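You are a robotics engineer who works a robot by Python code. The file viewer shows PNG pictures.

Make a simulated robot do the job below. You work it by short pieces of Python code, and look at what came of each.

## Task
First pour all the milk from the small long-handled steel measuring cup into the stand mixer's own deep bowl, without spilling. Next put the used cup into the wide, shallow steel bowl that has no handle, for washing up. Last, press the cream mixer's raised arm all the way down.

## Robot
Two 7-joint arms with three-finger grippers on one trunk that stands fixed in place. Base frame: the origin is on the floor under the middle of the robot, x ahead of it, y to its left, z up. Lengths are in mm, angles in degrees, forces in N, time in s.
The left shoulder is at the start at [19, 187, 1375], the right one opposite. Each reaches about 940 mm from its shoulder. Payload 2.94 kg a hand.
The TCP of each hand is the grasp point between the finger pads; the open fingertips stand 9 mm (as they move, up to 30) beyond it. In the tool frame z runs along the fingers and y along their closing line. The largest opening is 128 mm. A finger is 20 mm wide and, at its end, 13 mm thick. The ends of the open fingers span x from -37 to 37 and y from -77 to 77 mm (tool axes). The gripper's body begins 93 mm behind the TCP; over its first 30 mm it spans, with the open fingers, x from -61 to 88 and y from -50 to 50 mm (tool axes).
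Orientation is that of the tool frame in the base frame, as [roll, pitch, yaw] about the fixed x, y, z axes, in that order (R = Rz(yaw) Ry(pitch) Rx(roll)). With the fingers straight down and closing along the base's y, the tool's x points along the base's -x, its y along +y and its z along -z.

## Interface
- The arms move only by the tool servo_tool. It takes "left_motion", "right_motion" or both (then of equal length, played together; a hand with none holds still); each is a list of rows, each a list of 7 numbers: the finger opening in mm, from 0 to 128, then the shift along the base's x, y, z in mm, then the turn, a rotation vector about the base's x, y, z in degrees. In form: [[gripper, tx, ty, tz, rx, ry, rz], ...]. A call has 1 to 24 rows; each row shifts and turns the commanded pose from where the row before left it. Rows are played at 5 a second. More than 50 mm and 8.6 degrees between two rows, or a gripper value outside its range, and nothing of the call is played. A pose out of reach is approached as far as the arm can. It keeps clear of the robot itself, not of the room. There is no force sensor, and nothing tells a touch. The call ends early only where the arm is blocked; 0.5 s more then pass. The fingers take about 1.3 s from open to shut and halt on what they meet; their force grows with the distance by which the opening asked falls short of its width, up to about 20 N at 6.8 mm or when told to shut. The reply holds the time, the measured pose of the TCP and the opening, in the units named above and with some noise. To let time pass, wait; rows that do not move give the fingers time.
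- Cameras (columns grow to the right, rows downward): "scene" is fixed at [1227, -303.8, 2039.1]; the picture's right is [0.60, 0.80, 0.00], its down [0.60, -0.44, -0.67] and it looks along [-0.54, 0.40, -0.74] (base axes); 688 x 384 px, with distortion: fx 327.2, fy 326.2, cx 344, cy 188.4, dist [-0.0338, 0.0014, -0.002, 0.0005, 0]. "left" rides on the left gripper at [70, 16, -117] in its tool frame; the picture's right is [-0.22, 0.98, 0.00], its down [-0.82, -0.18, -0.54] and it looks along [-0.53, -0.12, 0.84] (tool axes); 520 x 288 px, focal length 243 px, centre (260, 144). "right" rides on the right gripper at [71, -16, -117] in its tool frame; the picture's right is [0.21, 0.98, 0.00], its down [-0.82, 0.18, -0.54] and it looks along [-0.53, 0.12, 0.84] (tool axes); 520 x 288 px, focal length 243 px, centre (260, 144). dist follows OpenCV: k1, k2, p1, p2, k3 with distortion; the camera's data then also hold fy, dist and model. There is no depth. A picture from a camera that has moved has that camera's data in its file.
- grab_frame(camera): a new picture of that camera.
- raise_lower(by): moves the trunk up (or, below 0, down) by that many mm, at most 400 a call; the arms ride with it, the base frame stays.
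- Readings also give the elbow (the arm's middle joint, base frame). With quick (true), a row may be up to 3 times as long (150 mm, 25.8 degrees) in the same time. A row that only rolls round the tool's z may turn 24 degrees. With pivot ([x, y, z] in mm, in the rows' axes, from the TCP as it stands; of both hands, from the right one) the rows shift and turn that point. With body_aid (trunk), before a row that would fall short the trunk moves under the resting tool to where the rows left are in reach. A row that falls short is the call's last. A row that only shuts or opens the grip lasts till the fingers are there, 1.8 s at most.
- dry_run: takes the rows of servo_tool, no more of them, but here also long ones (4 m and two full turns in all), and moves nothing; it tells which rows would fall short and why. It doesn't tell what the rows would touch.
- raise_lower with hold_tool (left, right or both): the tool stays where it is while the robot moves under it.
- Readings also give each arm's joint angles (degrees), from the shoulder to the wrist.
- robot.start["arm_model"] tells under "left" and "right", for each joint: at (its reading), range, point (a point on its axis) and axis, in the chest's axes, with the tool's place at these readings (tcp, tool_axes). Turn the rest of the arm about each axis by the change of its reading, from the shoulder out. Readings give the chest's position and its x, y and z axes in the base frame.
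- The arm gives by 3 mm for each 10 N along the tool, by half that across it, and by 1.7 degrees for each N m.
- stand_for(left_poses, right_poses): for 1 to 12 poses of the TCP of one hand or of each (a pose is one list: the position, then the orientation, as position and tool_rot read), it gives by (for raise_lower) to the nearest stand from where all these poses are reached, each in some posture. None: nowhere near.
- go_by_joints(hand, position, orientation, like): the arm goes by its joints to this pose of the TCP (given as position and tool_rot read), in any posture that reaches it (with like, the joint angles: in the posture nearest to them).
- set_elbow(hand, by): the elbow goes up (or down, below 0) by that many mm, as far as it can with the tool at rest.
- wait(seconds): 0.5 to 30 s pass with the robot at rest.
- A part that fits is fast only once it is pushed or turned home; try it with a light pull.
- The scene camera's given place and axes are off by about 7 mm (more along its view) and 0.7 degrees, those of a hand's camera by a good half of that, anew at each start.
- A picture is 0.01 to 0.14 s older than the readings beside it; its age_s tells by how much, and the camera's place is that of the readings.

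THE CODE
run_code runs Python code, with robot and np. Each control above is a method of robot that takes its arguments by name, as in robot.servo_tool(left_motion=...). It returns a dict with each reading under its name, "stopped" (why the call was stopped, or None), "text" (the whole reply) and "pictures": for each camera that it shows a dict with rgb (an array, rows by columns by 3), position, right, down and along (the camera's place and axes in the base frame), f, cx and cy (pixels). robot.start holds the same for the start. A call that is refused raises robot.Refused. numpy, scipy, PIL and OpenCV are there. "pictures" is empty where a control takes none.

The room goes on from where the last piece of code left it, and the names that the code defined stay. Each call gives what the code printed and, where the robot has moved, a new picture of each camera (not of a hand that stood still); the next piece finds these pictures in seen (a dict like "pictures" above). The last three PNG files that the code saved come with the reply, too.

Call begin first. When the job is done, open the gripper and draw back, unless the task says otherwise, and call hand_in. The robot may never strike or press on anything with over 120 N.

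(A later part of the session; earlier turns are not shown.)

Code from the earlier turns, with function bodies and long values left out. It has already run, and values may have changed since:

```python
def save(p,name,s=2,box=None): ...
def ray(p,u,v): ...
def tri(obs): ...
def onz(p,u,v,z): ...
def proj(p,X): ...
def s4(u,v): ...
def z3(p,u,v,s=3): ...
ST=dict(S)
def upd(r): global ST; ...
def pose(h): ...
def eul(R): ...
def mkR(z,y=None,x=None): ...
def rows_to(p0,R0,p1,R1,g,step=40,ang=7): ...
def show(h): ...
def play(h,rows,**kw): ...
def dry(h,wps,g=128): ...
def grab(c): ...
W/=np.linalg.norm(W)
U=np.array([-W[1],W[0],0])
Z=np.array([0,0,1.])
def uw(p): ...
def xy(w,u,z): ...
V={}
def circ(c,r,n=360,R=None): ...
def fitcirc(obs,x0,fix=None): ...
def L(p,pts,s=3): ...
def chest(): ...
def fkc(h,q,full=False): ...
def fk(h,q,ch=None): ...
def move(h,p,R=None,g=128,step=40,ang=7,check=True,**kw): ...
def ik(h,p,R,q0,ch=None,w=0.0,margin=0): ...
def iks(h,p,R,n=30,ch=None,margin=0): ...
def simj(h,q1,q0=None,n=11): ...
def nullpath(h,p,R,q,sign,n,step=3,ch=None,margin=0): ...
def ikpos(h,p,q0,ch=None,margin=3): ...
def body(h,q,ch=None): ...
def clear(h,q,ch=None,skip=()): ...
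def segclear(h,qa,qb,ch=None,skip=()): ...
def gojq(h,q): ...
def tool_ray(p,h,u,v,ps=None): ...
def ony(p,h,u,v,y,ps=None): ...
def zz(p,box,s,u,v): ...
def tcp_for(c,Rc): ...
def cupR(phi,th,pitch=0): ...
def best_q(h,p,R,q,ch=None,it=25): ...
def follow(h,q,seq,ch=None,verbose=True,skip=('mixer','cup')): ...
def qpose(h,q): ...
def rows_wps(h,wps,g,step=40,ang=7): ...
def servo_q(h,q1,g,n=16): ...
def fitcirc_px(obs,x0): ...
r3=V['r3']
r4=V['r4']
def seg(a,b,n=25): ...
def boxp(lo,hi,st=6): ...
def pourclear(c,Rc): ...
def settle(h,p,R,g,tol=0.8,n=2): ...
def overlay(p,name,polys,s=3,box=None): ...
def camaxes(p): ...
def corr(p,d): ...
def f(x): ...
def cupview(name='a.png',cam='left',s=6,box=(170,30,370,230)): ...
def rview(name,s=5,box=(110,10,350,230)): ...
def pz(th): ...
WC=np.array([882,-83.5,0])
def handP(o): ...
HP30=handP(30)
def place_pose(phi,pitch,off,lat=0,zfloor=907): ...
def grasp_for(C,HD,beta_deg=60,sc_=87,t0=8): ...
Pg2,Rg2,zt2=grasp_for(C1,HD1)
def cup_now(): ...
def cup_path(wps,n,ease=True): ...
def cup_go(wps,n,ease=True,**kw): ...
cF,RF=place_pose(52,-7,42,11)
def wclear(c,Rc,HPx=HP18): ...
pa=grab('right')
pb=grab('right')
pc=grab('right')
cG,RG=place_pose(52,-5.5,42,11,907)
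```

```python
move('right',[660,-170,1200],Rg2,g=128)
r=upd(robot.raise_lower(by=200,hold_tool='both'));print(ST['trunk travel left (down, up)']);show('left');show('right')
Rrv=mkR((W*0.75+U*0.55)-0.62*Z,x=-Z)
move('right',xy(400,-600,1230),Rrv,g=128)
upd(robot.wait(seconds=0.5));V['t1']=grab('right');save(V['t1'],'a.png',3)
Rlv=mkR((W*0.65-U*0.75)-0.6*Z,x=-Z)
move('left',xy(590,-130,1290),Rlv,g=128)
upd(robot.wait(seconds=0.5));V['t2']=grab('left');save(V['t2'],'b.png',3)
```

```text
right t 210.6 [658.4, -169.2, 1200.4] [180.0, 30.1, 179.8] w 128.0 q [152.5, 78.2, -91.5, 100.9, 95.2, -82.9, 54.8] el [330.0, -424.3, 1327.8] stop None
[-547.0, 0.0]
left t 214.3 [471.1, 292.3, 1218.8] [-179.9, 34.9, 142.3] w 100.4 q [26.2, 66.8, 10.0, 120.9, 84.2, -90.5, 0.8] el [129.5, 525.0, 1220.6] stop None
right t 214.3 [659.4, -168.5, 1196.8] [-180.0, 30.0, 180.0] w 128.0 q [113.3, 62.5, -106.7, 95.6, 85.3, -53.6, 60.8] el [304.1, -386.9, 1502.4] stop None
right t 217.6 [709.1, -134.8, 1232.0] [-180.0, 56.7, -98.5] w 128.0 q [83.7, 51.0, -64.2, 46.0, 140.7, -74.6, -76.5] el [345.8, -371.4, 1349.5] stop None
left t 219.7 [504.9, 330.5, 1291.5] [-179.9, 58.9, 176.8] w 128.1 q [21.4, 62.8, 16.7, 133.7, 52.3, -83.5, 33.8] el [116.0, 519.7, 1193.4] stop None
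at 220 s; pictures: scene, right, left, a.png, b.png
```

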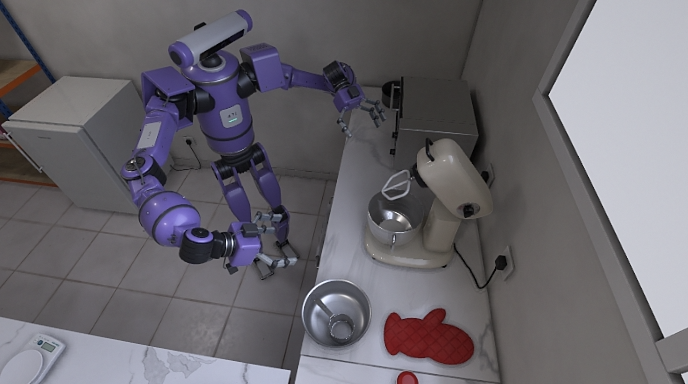

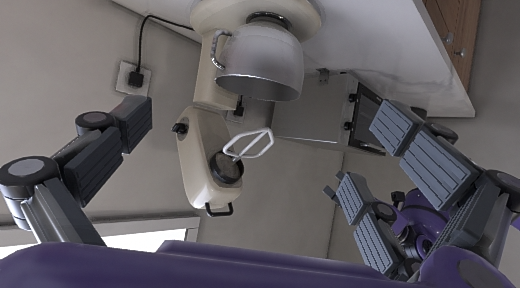

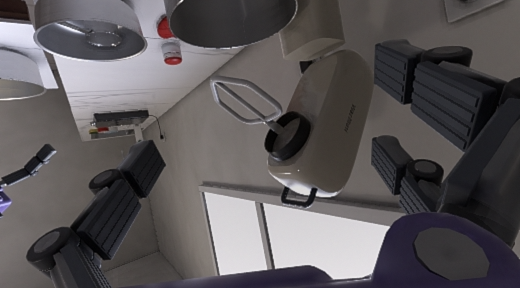

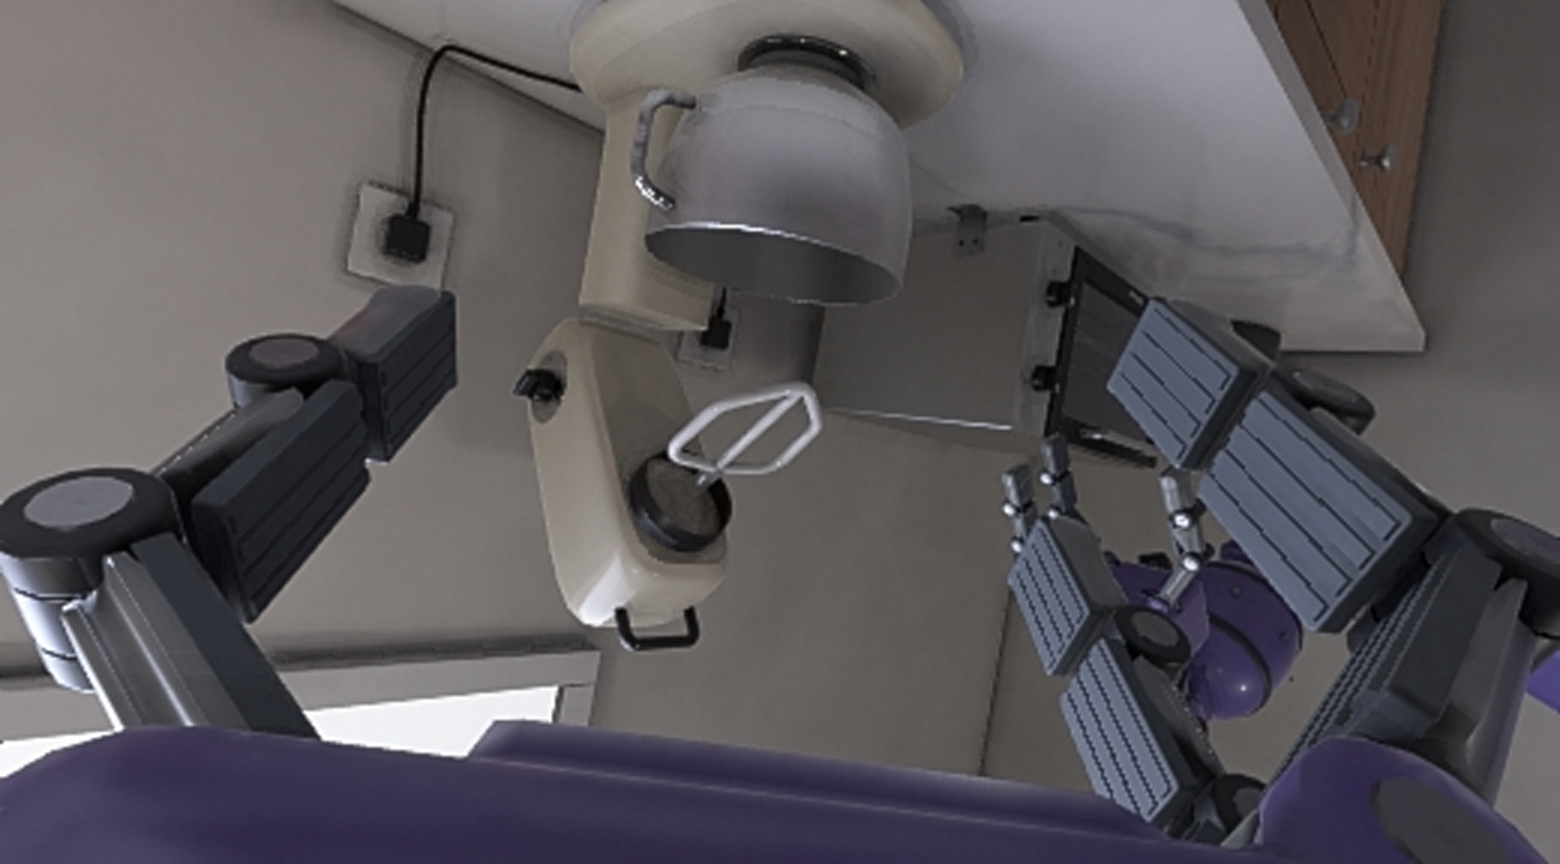

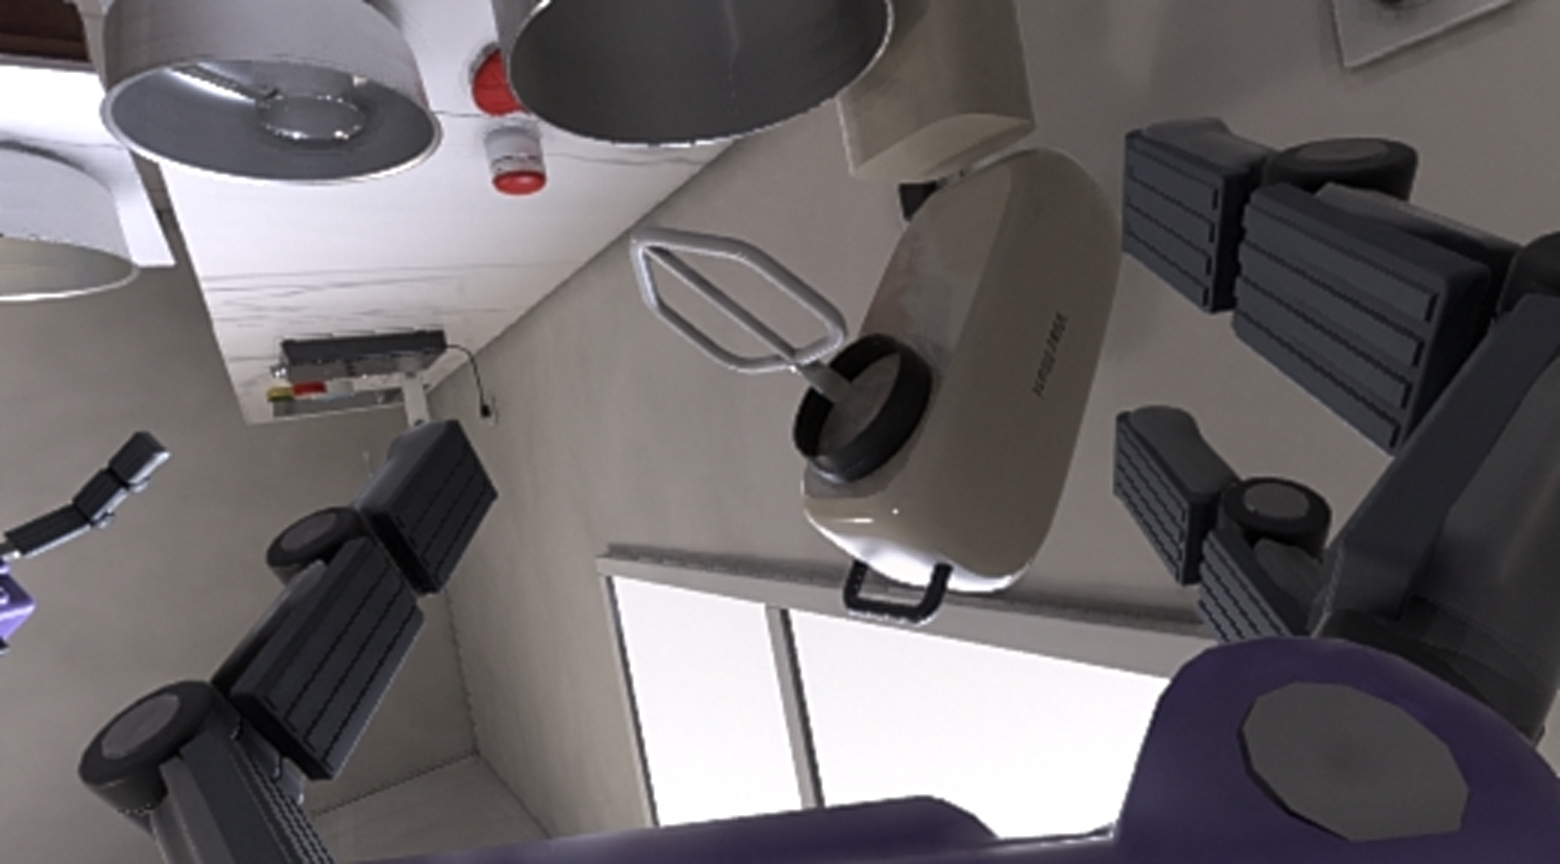

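```python
t1,t2=V['t1'],V['t2'];BR={}
for nm,ob in dict(barL=[z3(r3,697,97),z3(t1,694,641),z3(t2,924,616)],barR=[z3(r3,783,110),z3(t1,630,646),z3(t2,849,603)],barLb=[z3(r3,697,132),z3(t1,690,610),z3(t2,944,568)],barRb=[z3(r3,786,152),z3(t1,621,611),z3(t2,860,563)],
   tip=[z3(r4,676,290),z3(t1,805,388),z3(t2,640,238)],neck=[z3(r4,787,135),z3(t1,716,468),z3(t2,795,360)],colRback=[z3(r3,786,435),z3(r4,911,363),z3(t1,580,303)]).items():
    X,e=tri(ob);BR[nm]=X;print(nm,uw(X),e)
def onu(p,u,v,uu):
    o,d=ray(p,u,v);return o+d*(uu-o@U)/(d@U)
print('col L back',uw(onu(*z3(t2,1033,128),-338.5+47)),'col L front',uw(onu(*z3(t2,920,130),-338.5+47)))
print('head rear-bottom L',uw(onu(*z3(t2,1035,150),-338.5+47)))
save(t2,'a.png',8,(250,150,360,220));save(t1,'b.png',8,(160,80,260,230))
```

```text
barL [ 779.5 -307.2 1407. ] [3.8, 1.7, 2.2]
barR [ 779.  -370.  1408.2] [1.8, 1.5, 0.6]
barLb [ 797.1 -303.8 1385.6] [3.8, 2.0, 2.0]
barRb [ 795.4 -372.9 1385.5] [3.7, 1.1, 2.7]
tip [ 670.8 -338.4 1191.1] [2.4, 1.9, 1.3]
neck [ 750.4 -338.8 1259.6] [2.5, 1.5, 1.0]
colRback [ 922.5 -392.6 1137.3] [1.5, 2.4, 1.8]
col L back [ 932.7 -291.5 1139.5] col L front [ 828.5 -291.5 1148.3]
head rear-bottom L [ 930.6 -291.5 1153.6]
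at 220 s; pictures: a.png, b.png
```

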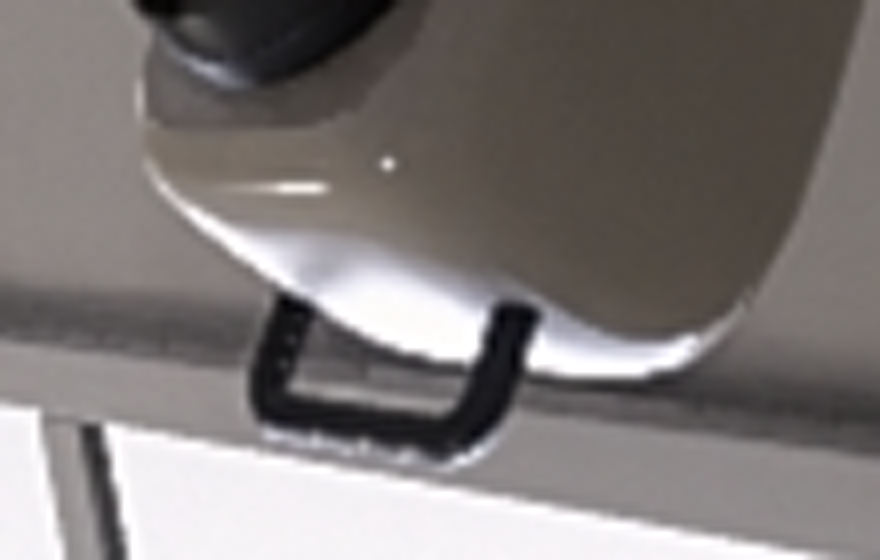

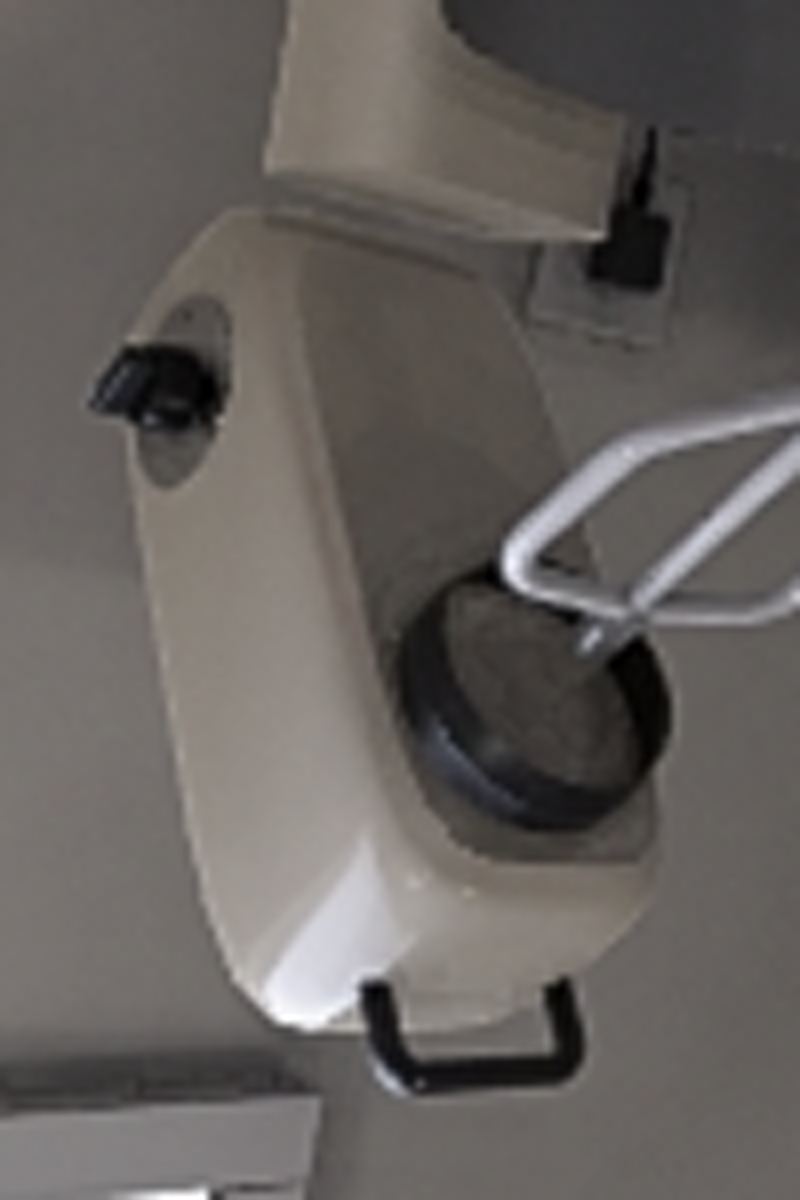

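```python
HG=np.array([937.,1146.]);A0=49.0;BAR=np.array([779.,1408.]);UM=-338.5;PSI=8
def rot2(p,da,hg=None):
    hg=HG if hg is None else hg
    a=np.radians(da);d=np.array(p)-hg   # da>0 lowers the head
    return hg+np.array([d[0]*np.cos(a)-d[1]*np.sin(a),d[0]*np.sin(a)+d[1]*np.cos(a)])
def bar_pose(da,back=0,d0=14):
    al=np.radians(A0-da);e=W*np.cos(al)-Z*np.sin(al);n=W*np.sin(al)+Z*np.cos(al)
    z=e*np.cos(np.radians(PSI))-U*np.sin(np.radians(PSI));b=rot2(BAR,da)
    return xy(b[0],UM,b[1])-z*(30-d0+back),mkR(z,y=n)
print(rot2(BAR,49),rot2([672,1190],49),rot2([751.5,1259.7],49))
wps=[(xy(600,-230,1450),bar_pose(0)[1]),bar_pose(0,70)]+[bar_pose(d) for d in (0,10,20,30,40,50)]
dry('left',wps,g=40)
follow('left',np.array(ST['left_joint angles']),[('s',*pose('left'))]+[(str(i),*w) for i,w in enumerate(wps)])
```

```text
[ 635.6 1198.6] [729.9 974.9] [ 729.5 1080.6]
every row is in reach
s [ 20.1  66.5  15.6 133.6  53.5 -80.2  36.2] err 0.0 el [ 449.7  296.5 1214.8] (144, 'hand', 'oven')
0 [ 105.5   70.2  -59.8   99.2   70.2 -107.5   -3.7] err 0.1 el [ 495.9  108.5 1493.3] (146, 'upper', 'ovenh')
1 [114.7  53.4 -75.9  55.9  68.9 -89.8 -24. ] err 0.2 el [ 463.9    0.6 1520.8] (284, 'hand', 'wall')
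2 [110.3  50.7 -77.5  48.6  68.3 -82.3 -27.1] err 0.2 el [ 469.4  -16.2 1493.9] (238, 'hand', 'wall')
3 [108.5  57.8 -82.7  74.8  59.  -82.8  -7.6] err 0.0 el [ 486.3   26.7 1488. ] (291, 'hand', 'wall')
4 [107.2  58.9 -88.7  90.3  47.3 -85.9   7.8] err 0.0 el [ 491.2   33.6 1479. ] (298, 'upper', 'ovenh')
5 [104.8  56.1 -95.2  99.1  35.  -91.9  20.3] err 0.0 el [ 492.9   17.7 1460.2] (289, 'upper', 'ovenh')
6 [ 100.6   50.5 -101.7  101.7   22.9  -99.6   29.5] err 0.0 el [ 491.2  -11.4 1426.8] (243, 'hand', 'counter')
7 [  94.    43.8 -106.7   98.1   11.1 -106.8   34.8] err 0.3 el [ 485.3  -40.2 1374.8] (179, 'hand', 'counter')
at 220 s; pictures: scene
```

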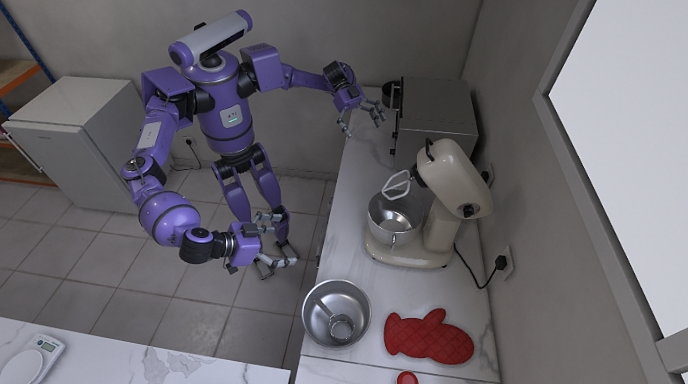

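```python
ok=move('left',*wps[0],g=44)
ok=ok and move('left',*bar_pose(0,90),g=44)
ok=ok and move('left',*bar_pose(0,45),g=44,step=15)
upd(robot.wait(seconds=0.5));show('left');print(bar_pose(0,45)[0])
def barM(da,hg=None):
    b=rot2(BAR,da,hg);r=rot2([796.3,1385.6],da,hg);t=rot2([672,1190],da,hg);n=rot2([751.5,1259.7],da,hg)
    return np.vstack([seg(xy(b[0],UM-31,b[1]),xy(b[0],UM+31,b[1]),12)]+[seg(xy(b[0],UM+s*34,b[1]),xy(r[0],UM+s*34,r[1]),6) for s in (1,-1)]+[seg(xy(t[0],UM,t[1]),xy(n[0],UM,n[1]),12)])
V['u1']=grab('left');overlay(V['u1'],'a.png',[barM(0)],3)
overlay(grab('right'),'b.png',[barM(0)],6,(150,90,330,270))
```

```text
left t 222.7 [583.1, 268.8, 1447.5] [138.8, 6.0, 130.3] w 43.8 q [99.7, 68.1, -51.4, 99.5, 66.2, -111.8, -5.4] el [282.7, 428.0, 1471.4] stop None
left t 224.0 [728.7, 279.1, 1487.4] [139.1, 6.0, 130.3] w 43.8 q [112.0, 52.4, -65.1, 57.0, 61.9, -96.1, -25.5] el [330.5, 329.5, 1511.2] stop None
left t 225.2 [753.7, 296.9, 1454.2] [138.3, 5.8, 130.3] w 43.8 q [108.6, 51.6, -65.4, 54.3, 60.1, -91.3, -26.7] el [339.1, 331.8, 1490.7] stop None
left t 225.7 [753.6, 299.8, 1452.9] [138.3, 5.8, 130.3] w 43.8 q [108.6, 51.7, -65.4, 54.2, 60.1, -91.2, -26.8] el [339.1, 331.8, 1490.7] stop None
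[ 753.3  296.9 1453.6]
at 226 s; pictures: scene, left, a.png, b.png
```

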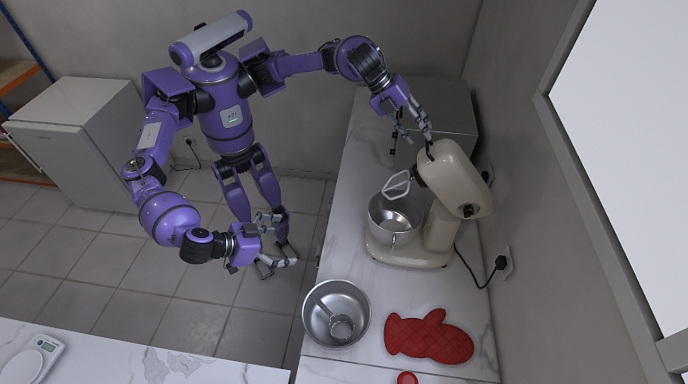

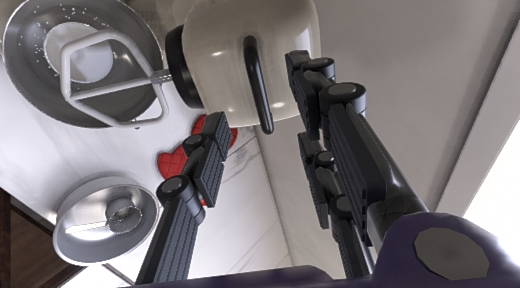

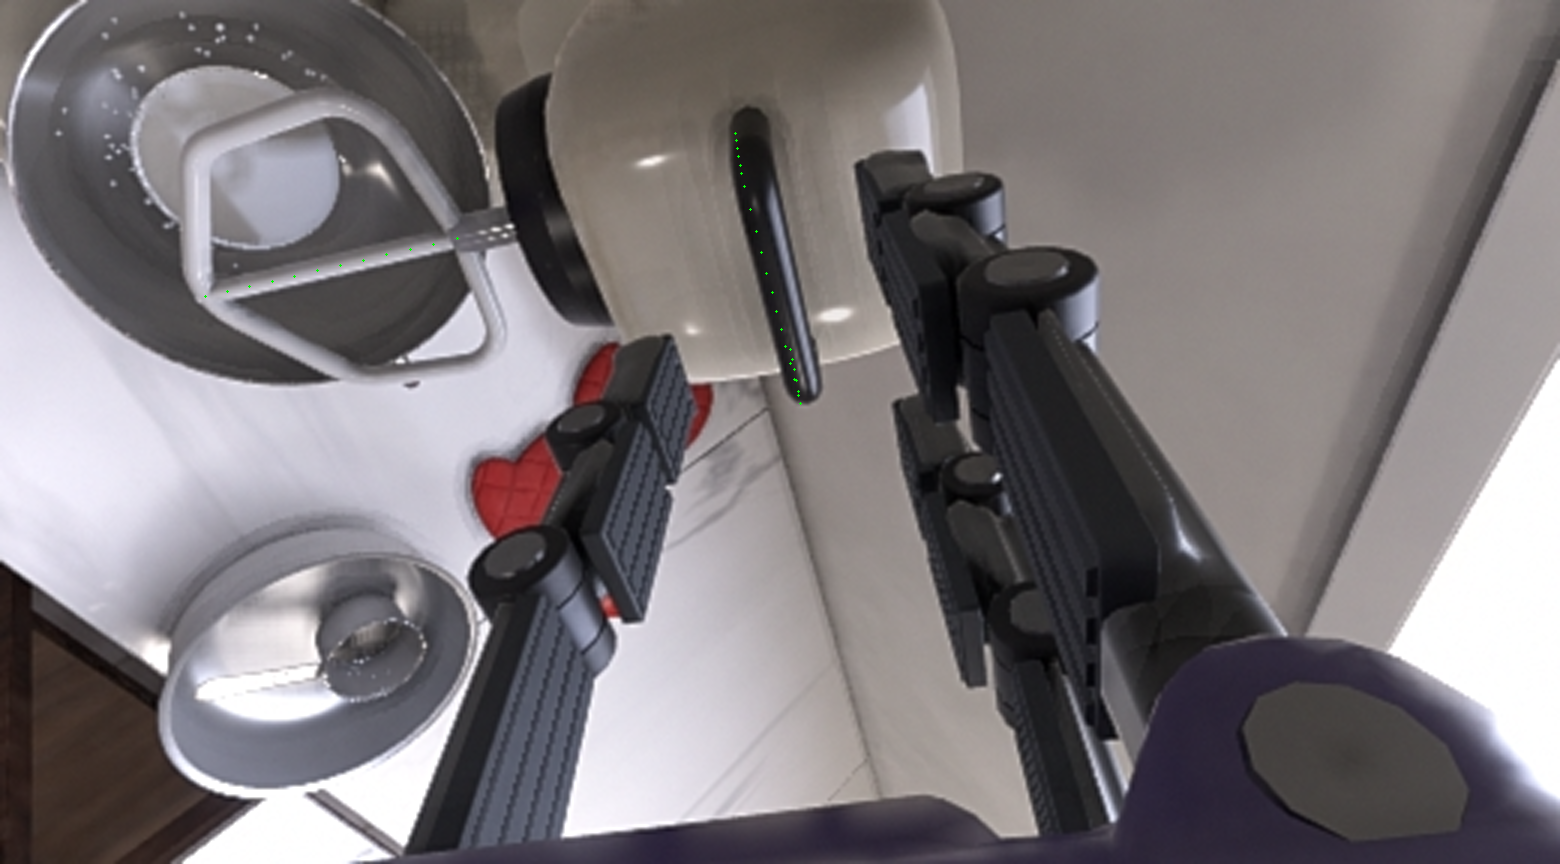

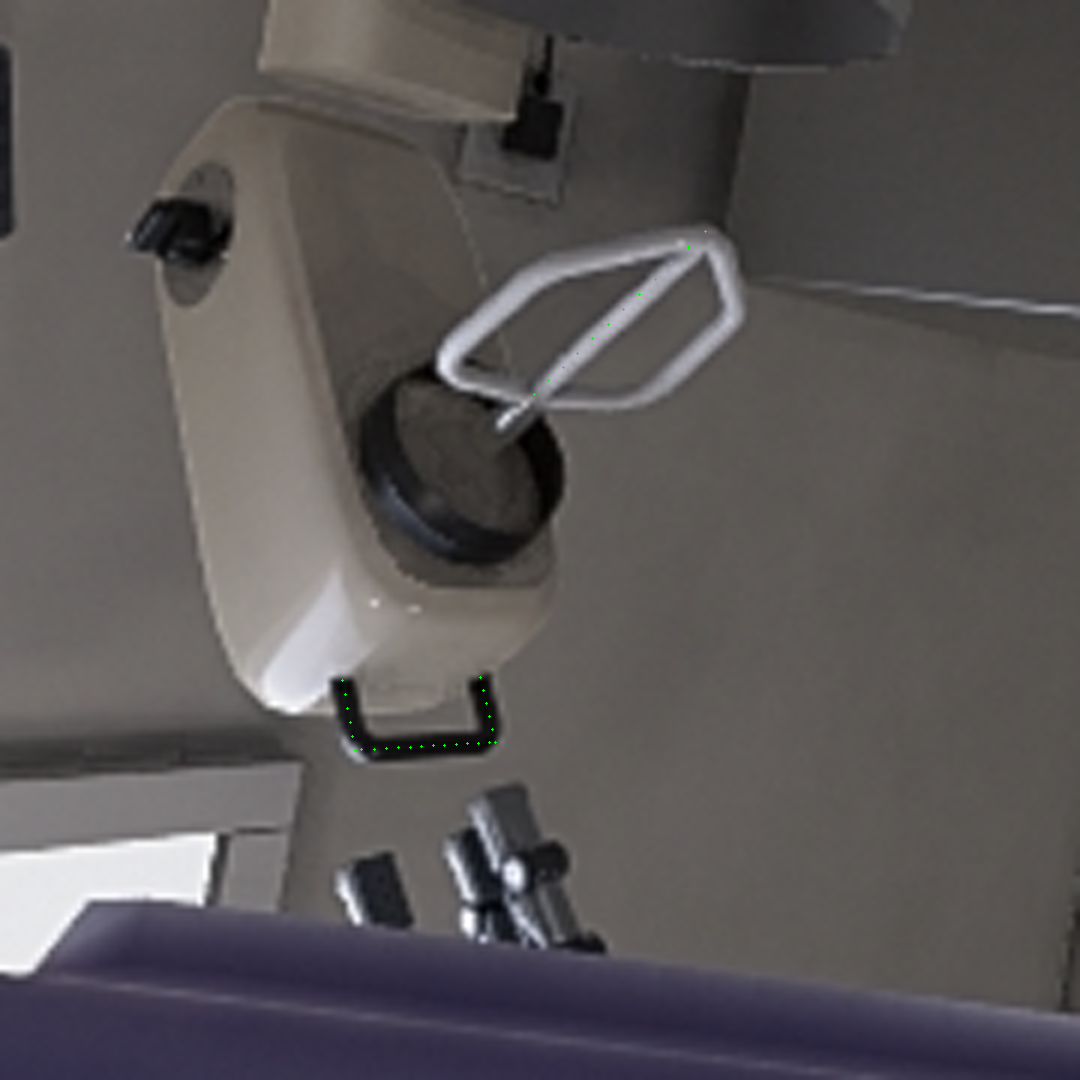

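```python
ok=move('left',*bar_pose(0,15),g=44,step=10);upd(robot.wait(seconds=0.5))
ok=ok and move('left',*bar_pose(0,0),g=44,step=5)
play('left',[[g,0,0,0,0,0,0] for g in (34,27,22)])
upd(robot.wait(seconds=0.5));show('left');print(bar_pose(0,0)[0])
def both(da,hg=None):
    l=grab('left');r=grab('right')
    overlay(l,'a.png',[barM(da,hg)],3);overlay(r,'b.png',[barM(da,hg)],5,(150,0,390,250));return l,r
V['p0']=both(0)
```

```text
left t 226.7 [770.1, 306.5, 1431.4] [138.2, 6.4, 130.2] w 43.8 q [106.8, 50.6, -65.4, 51.4, 59.4, -88.1, -27.7] el [341.5, 328.9, 1478.4] stop None
left t 228.4 [778.1, 313.0, 1420.9] [138.8, 6.0, 130.4] w 43.8 q [106.1, 49.4, -65.4, 48.2, 59.3, -86.6, -29.5] el [348.8, 319.6, 1475.5] stop None
left t 229.3 [778.1, 313.4, 1420.9] [138.4, 5.9, 130.2] w 22.0 q [106.1, 49.5, -65.6, 48.8, 59.0, -86.5, -29.2] el [348.9, 322.7, 1474.8] stop None
left t 229.8 [778.1, 313.4, 1420.9] [138.4, 5.9, 130.2] w 22.5 q [106.1, 49.5, -65.6, 48.8, 59.0, -86.5, -29.2] el [348.9, 322.7, 1474.8] stop None
[ 778.2  313.4 1420. ]
at 230 s; pictures: scene, left, a.png, b.png
```

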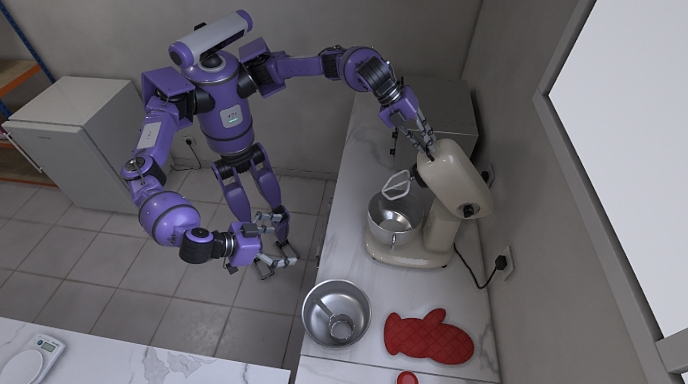

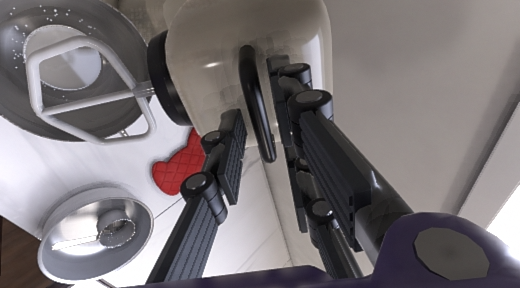

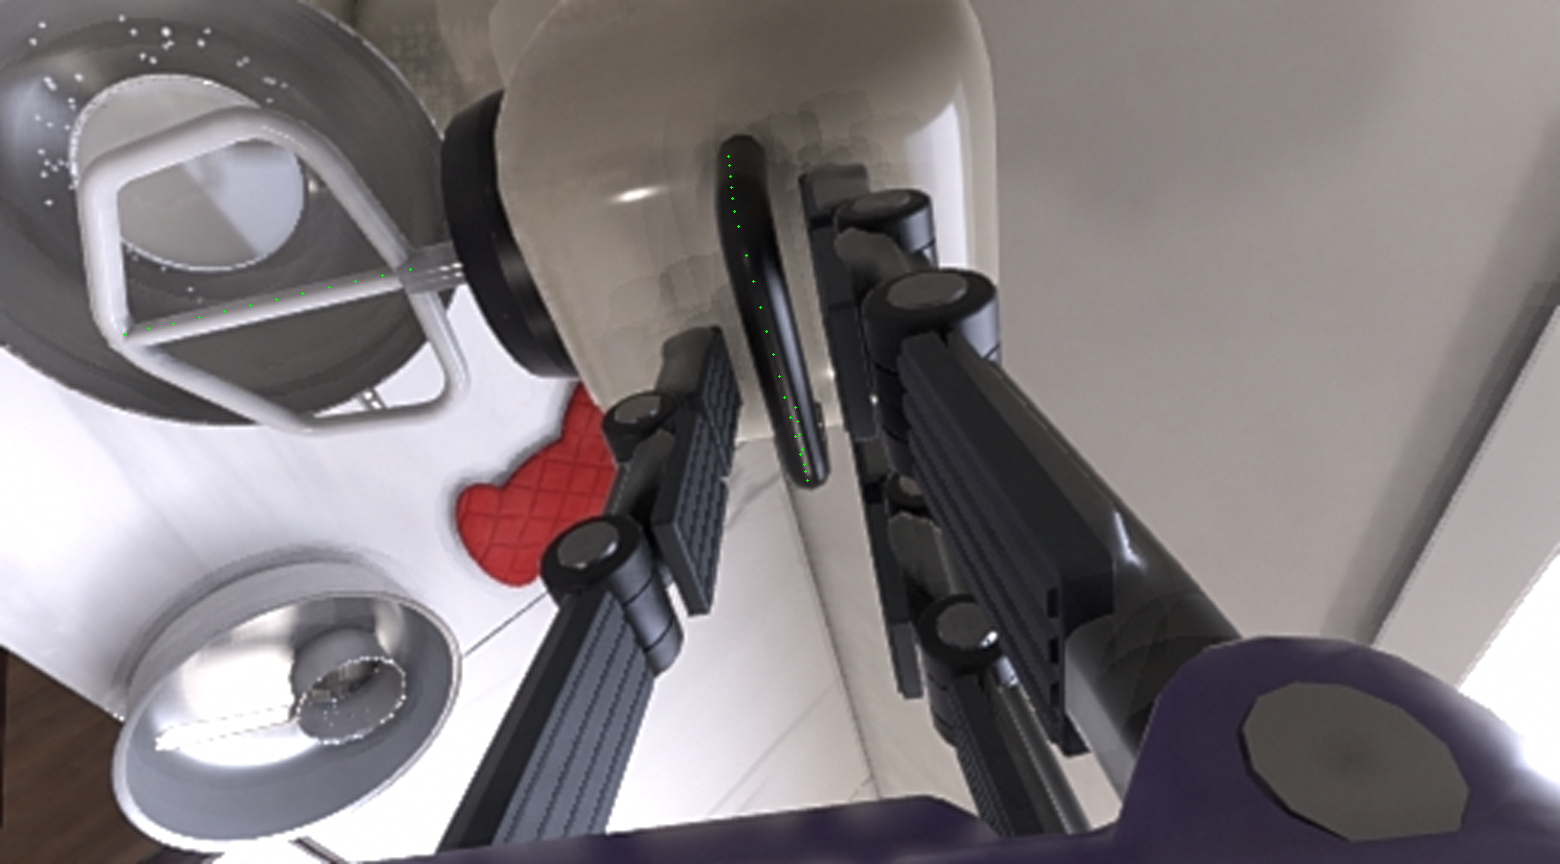

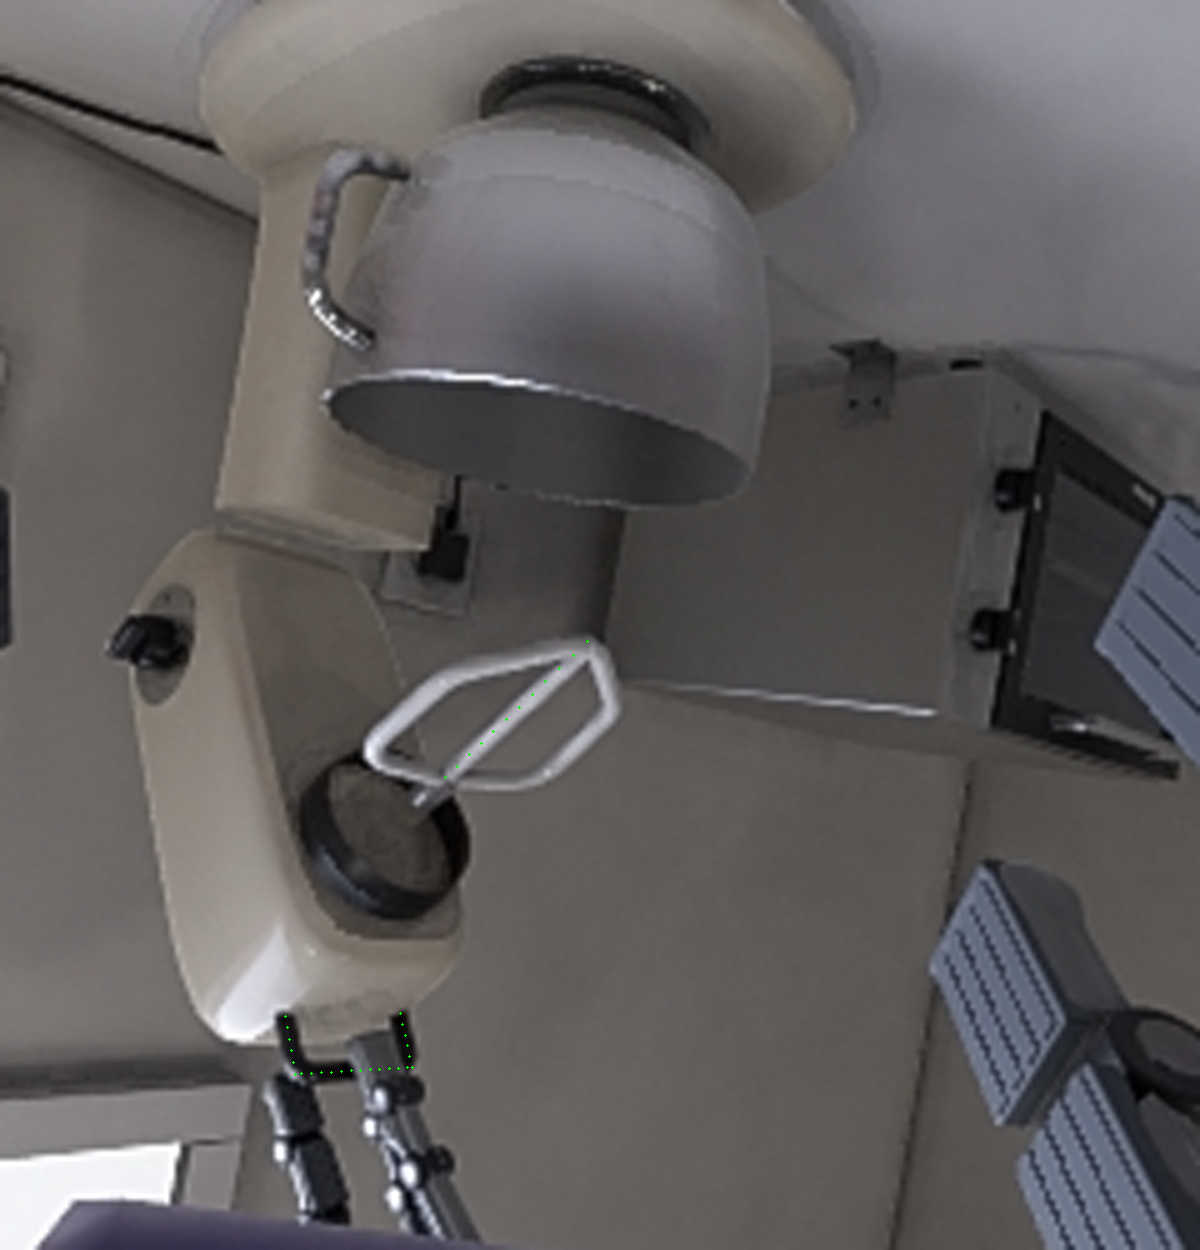

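```python
DA=0
def arc(da1,n,g=22,d0=16):
    global DA
    rows=rows_wps('left',[bar_pose(d,0,d0) for d in np.linspace(DA,da1,n+1)[1:]],g,49,8.5)
    t=robot.dry_run(left_motion=rows)['text']
    if 'every' not in t:print(t);return False
    r=play('left',rows);DA=da1
    upd(robot.wait(seconds=0.5))
    P,R=pose('left');Pt,Rt=bar_pose(da1,0,d0);print('err tool',Rt.inv().apply(P-Pt),'rot',(Rt.inv()*R).as_rotvec(degrees=True),'w',ST['left_width'])
    return not r['stopped']
arc(3,6)
V['p1']=both(2)
```

```text
left t 231.5 [771.8, 306.4, 1411.7] [135.5, 5.5, 129.7] w 23.6 q [104.0, 52.2, -66.0, 57.6, 56.7, -86.9, -23.9] el [340.8, 341.7, 1466.7] stop None
err tool [-0.   3.8  0.4] rot [-0.1  0.   0.3] w 23.6
at 232 s; pictures: scene, left, a.png, b.png
```

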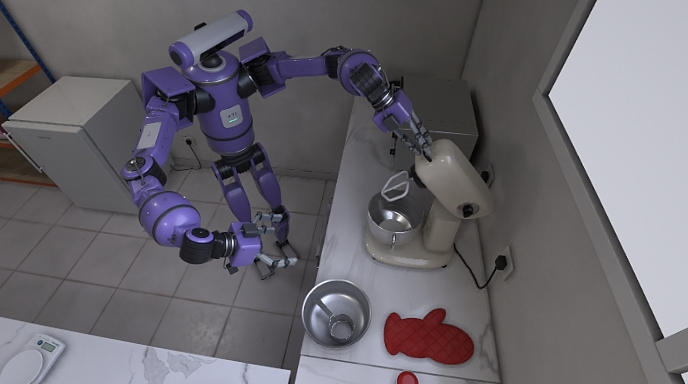

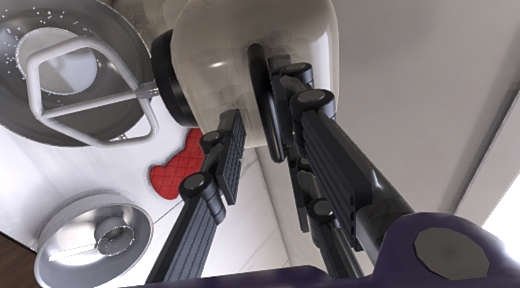

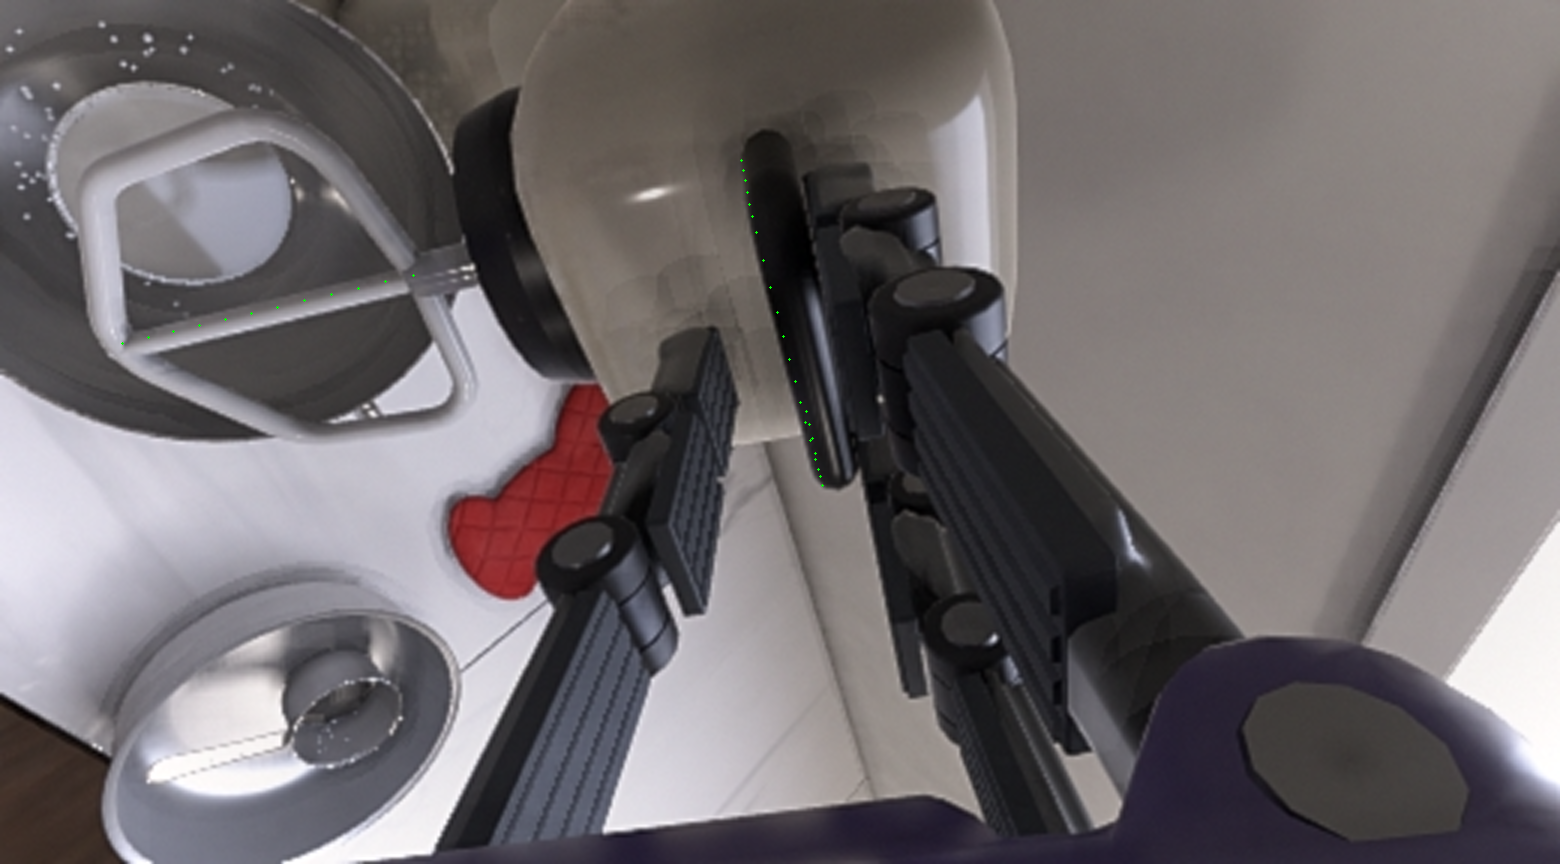

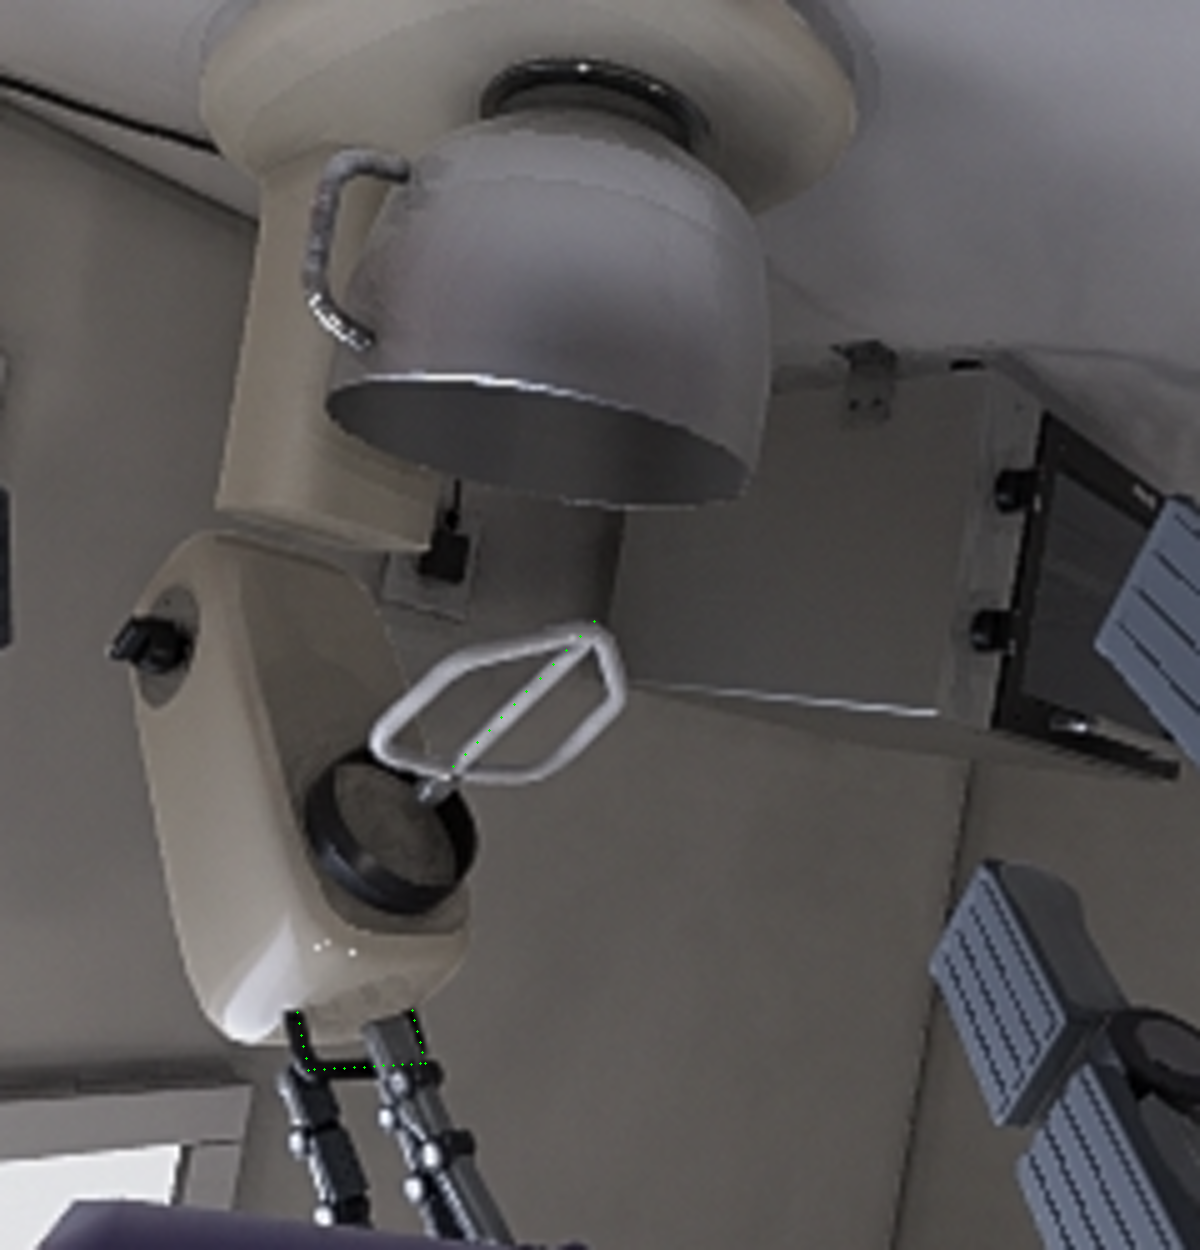

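```python
arc(16,13)
V['p2']=both(14.5)
```

```text
left t 235.0 [728.5, 263.2, 1361.6] [122.9, 4.8, 128.9] w 22.3 q [98.8, 57.7, -71.7, 85.2, 44.8, -90.2, -2.8] el [327.4, 378.5, 1439.4] stop None
err tool [ 0.4 -2.  -2.4] rot [ 0.2 -0.2 -0.5] w 22.3
at 235 s; pictures: scene, left, a.png, b.png
```

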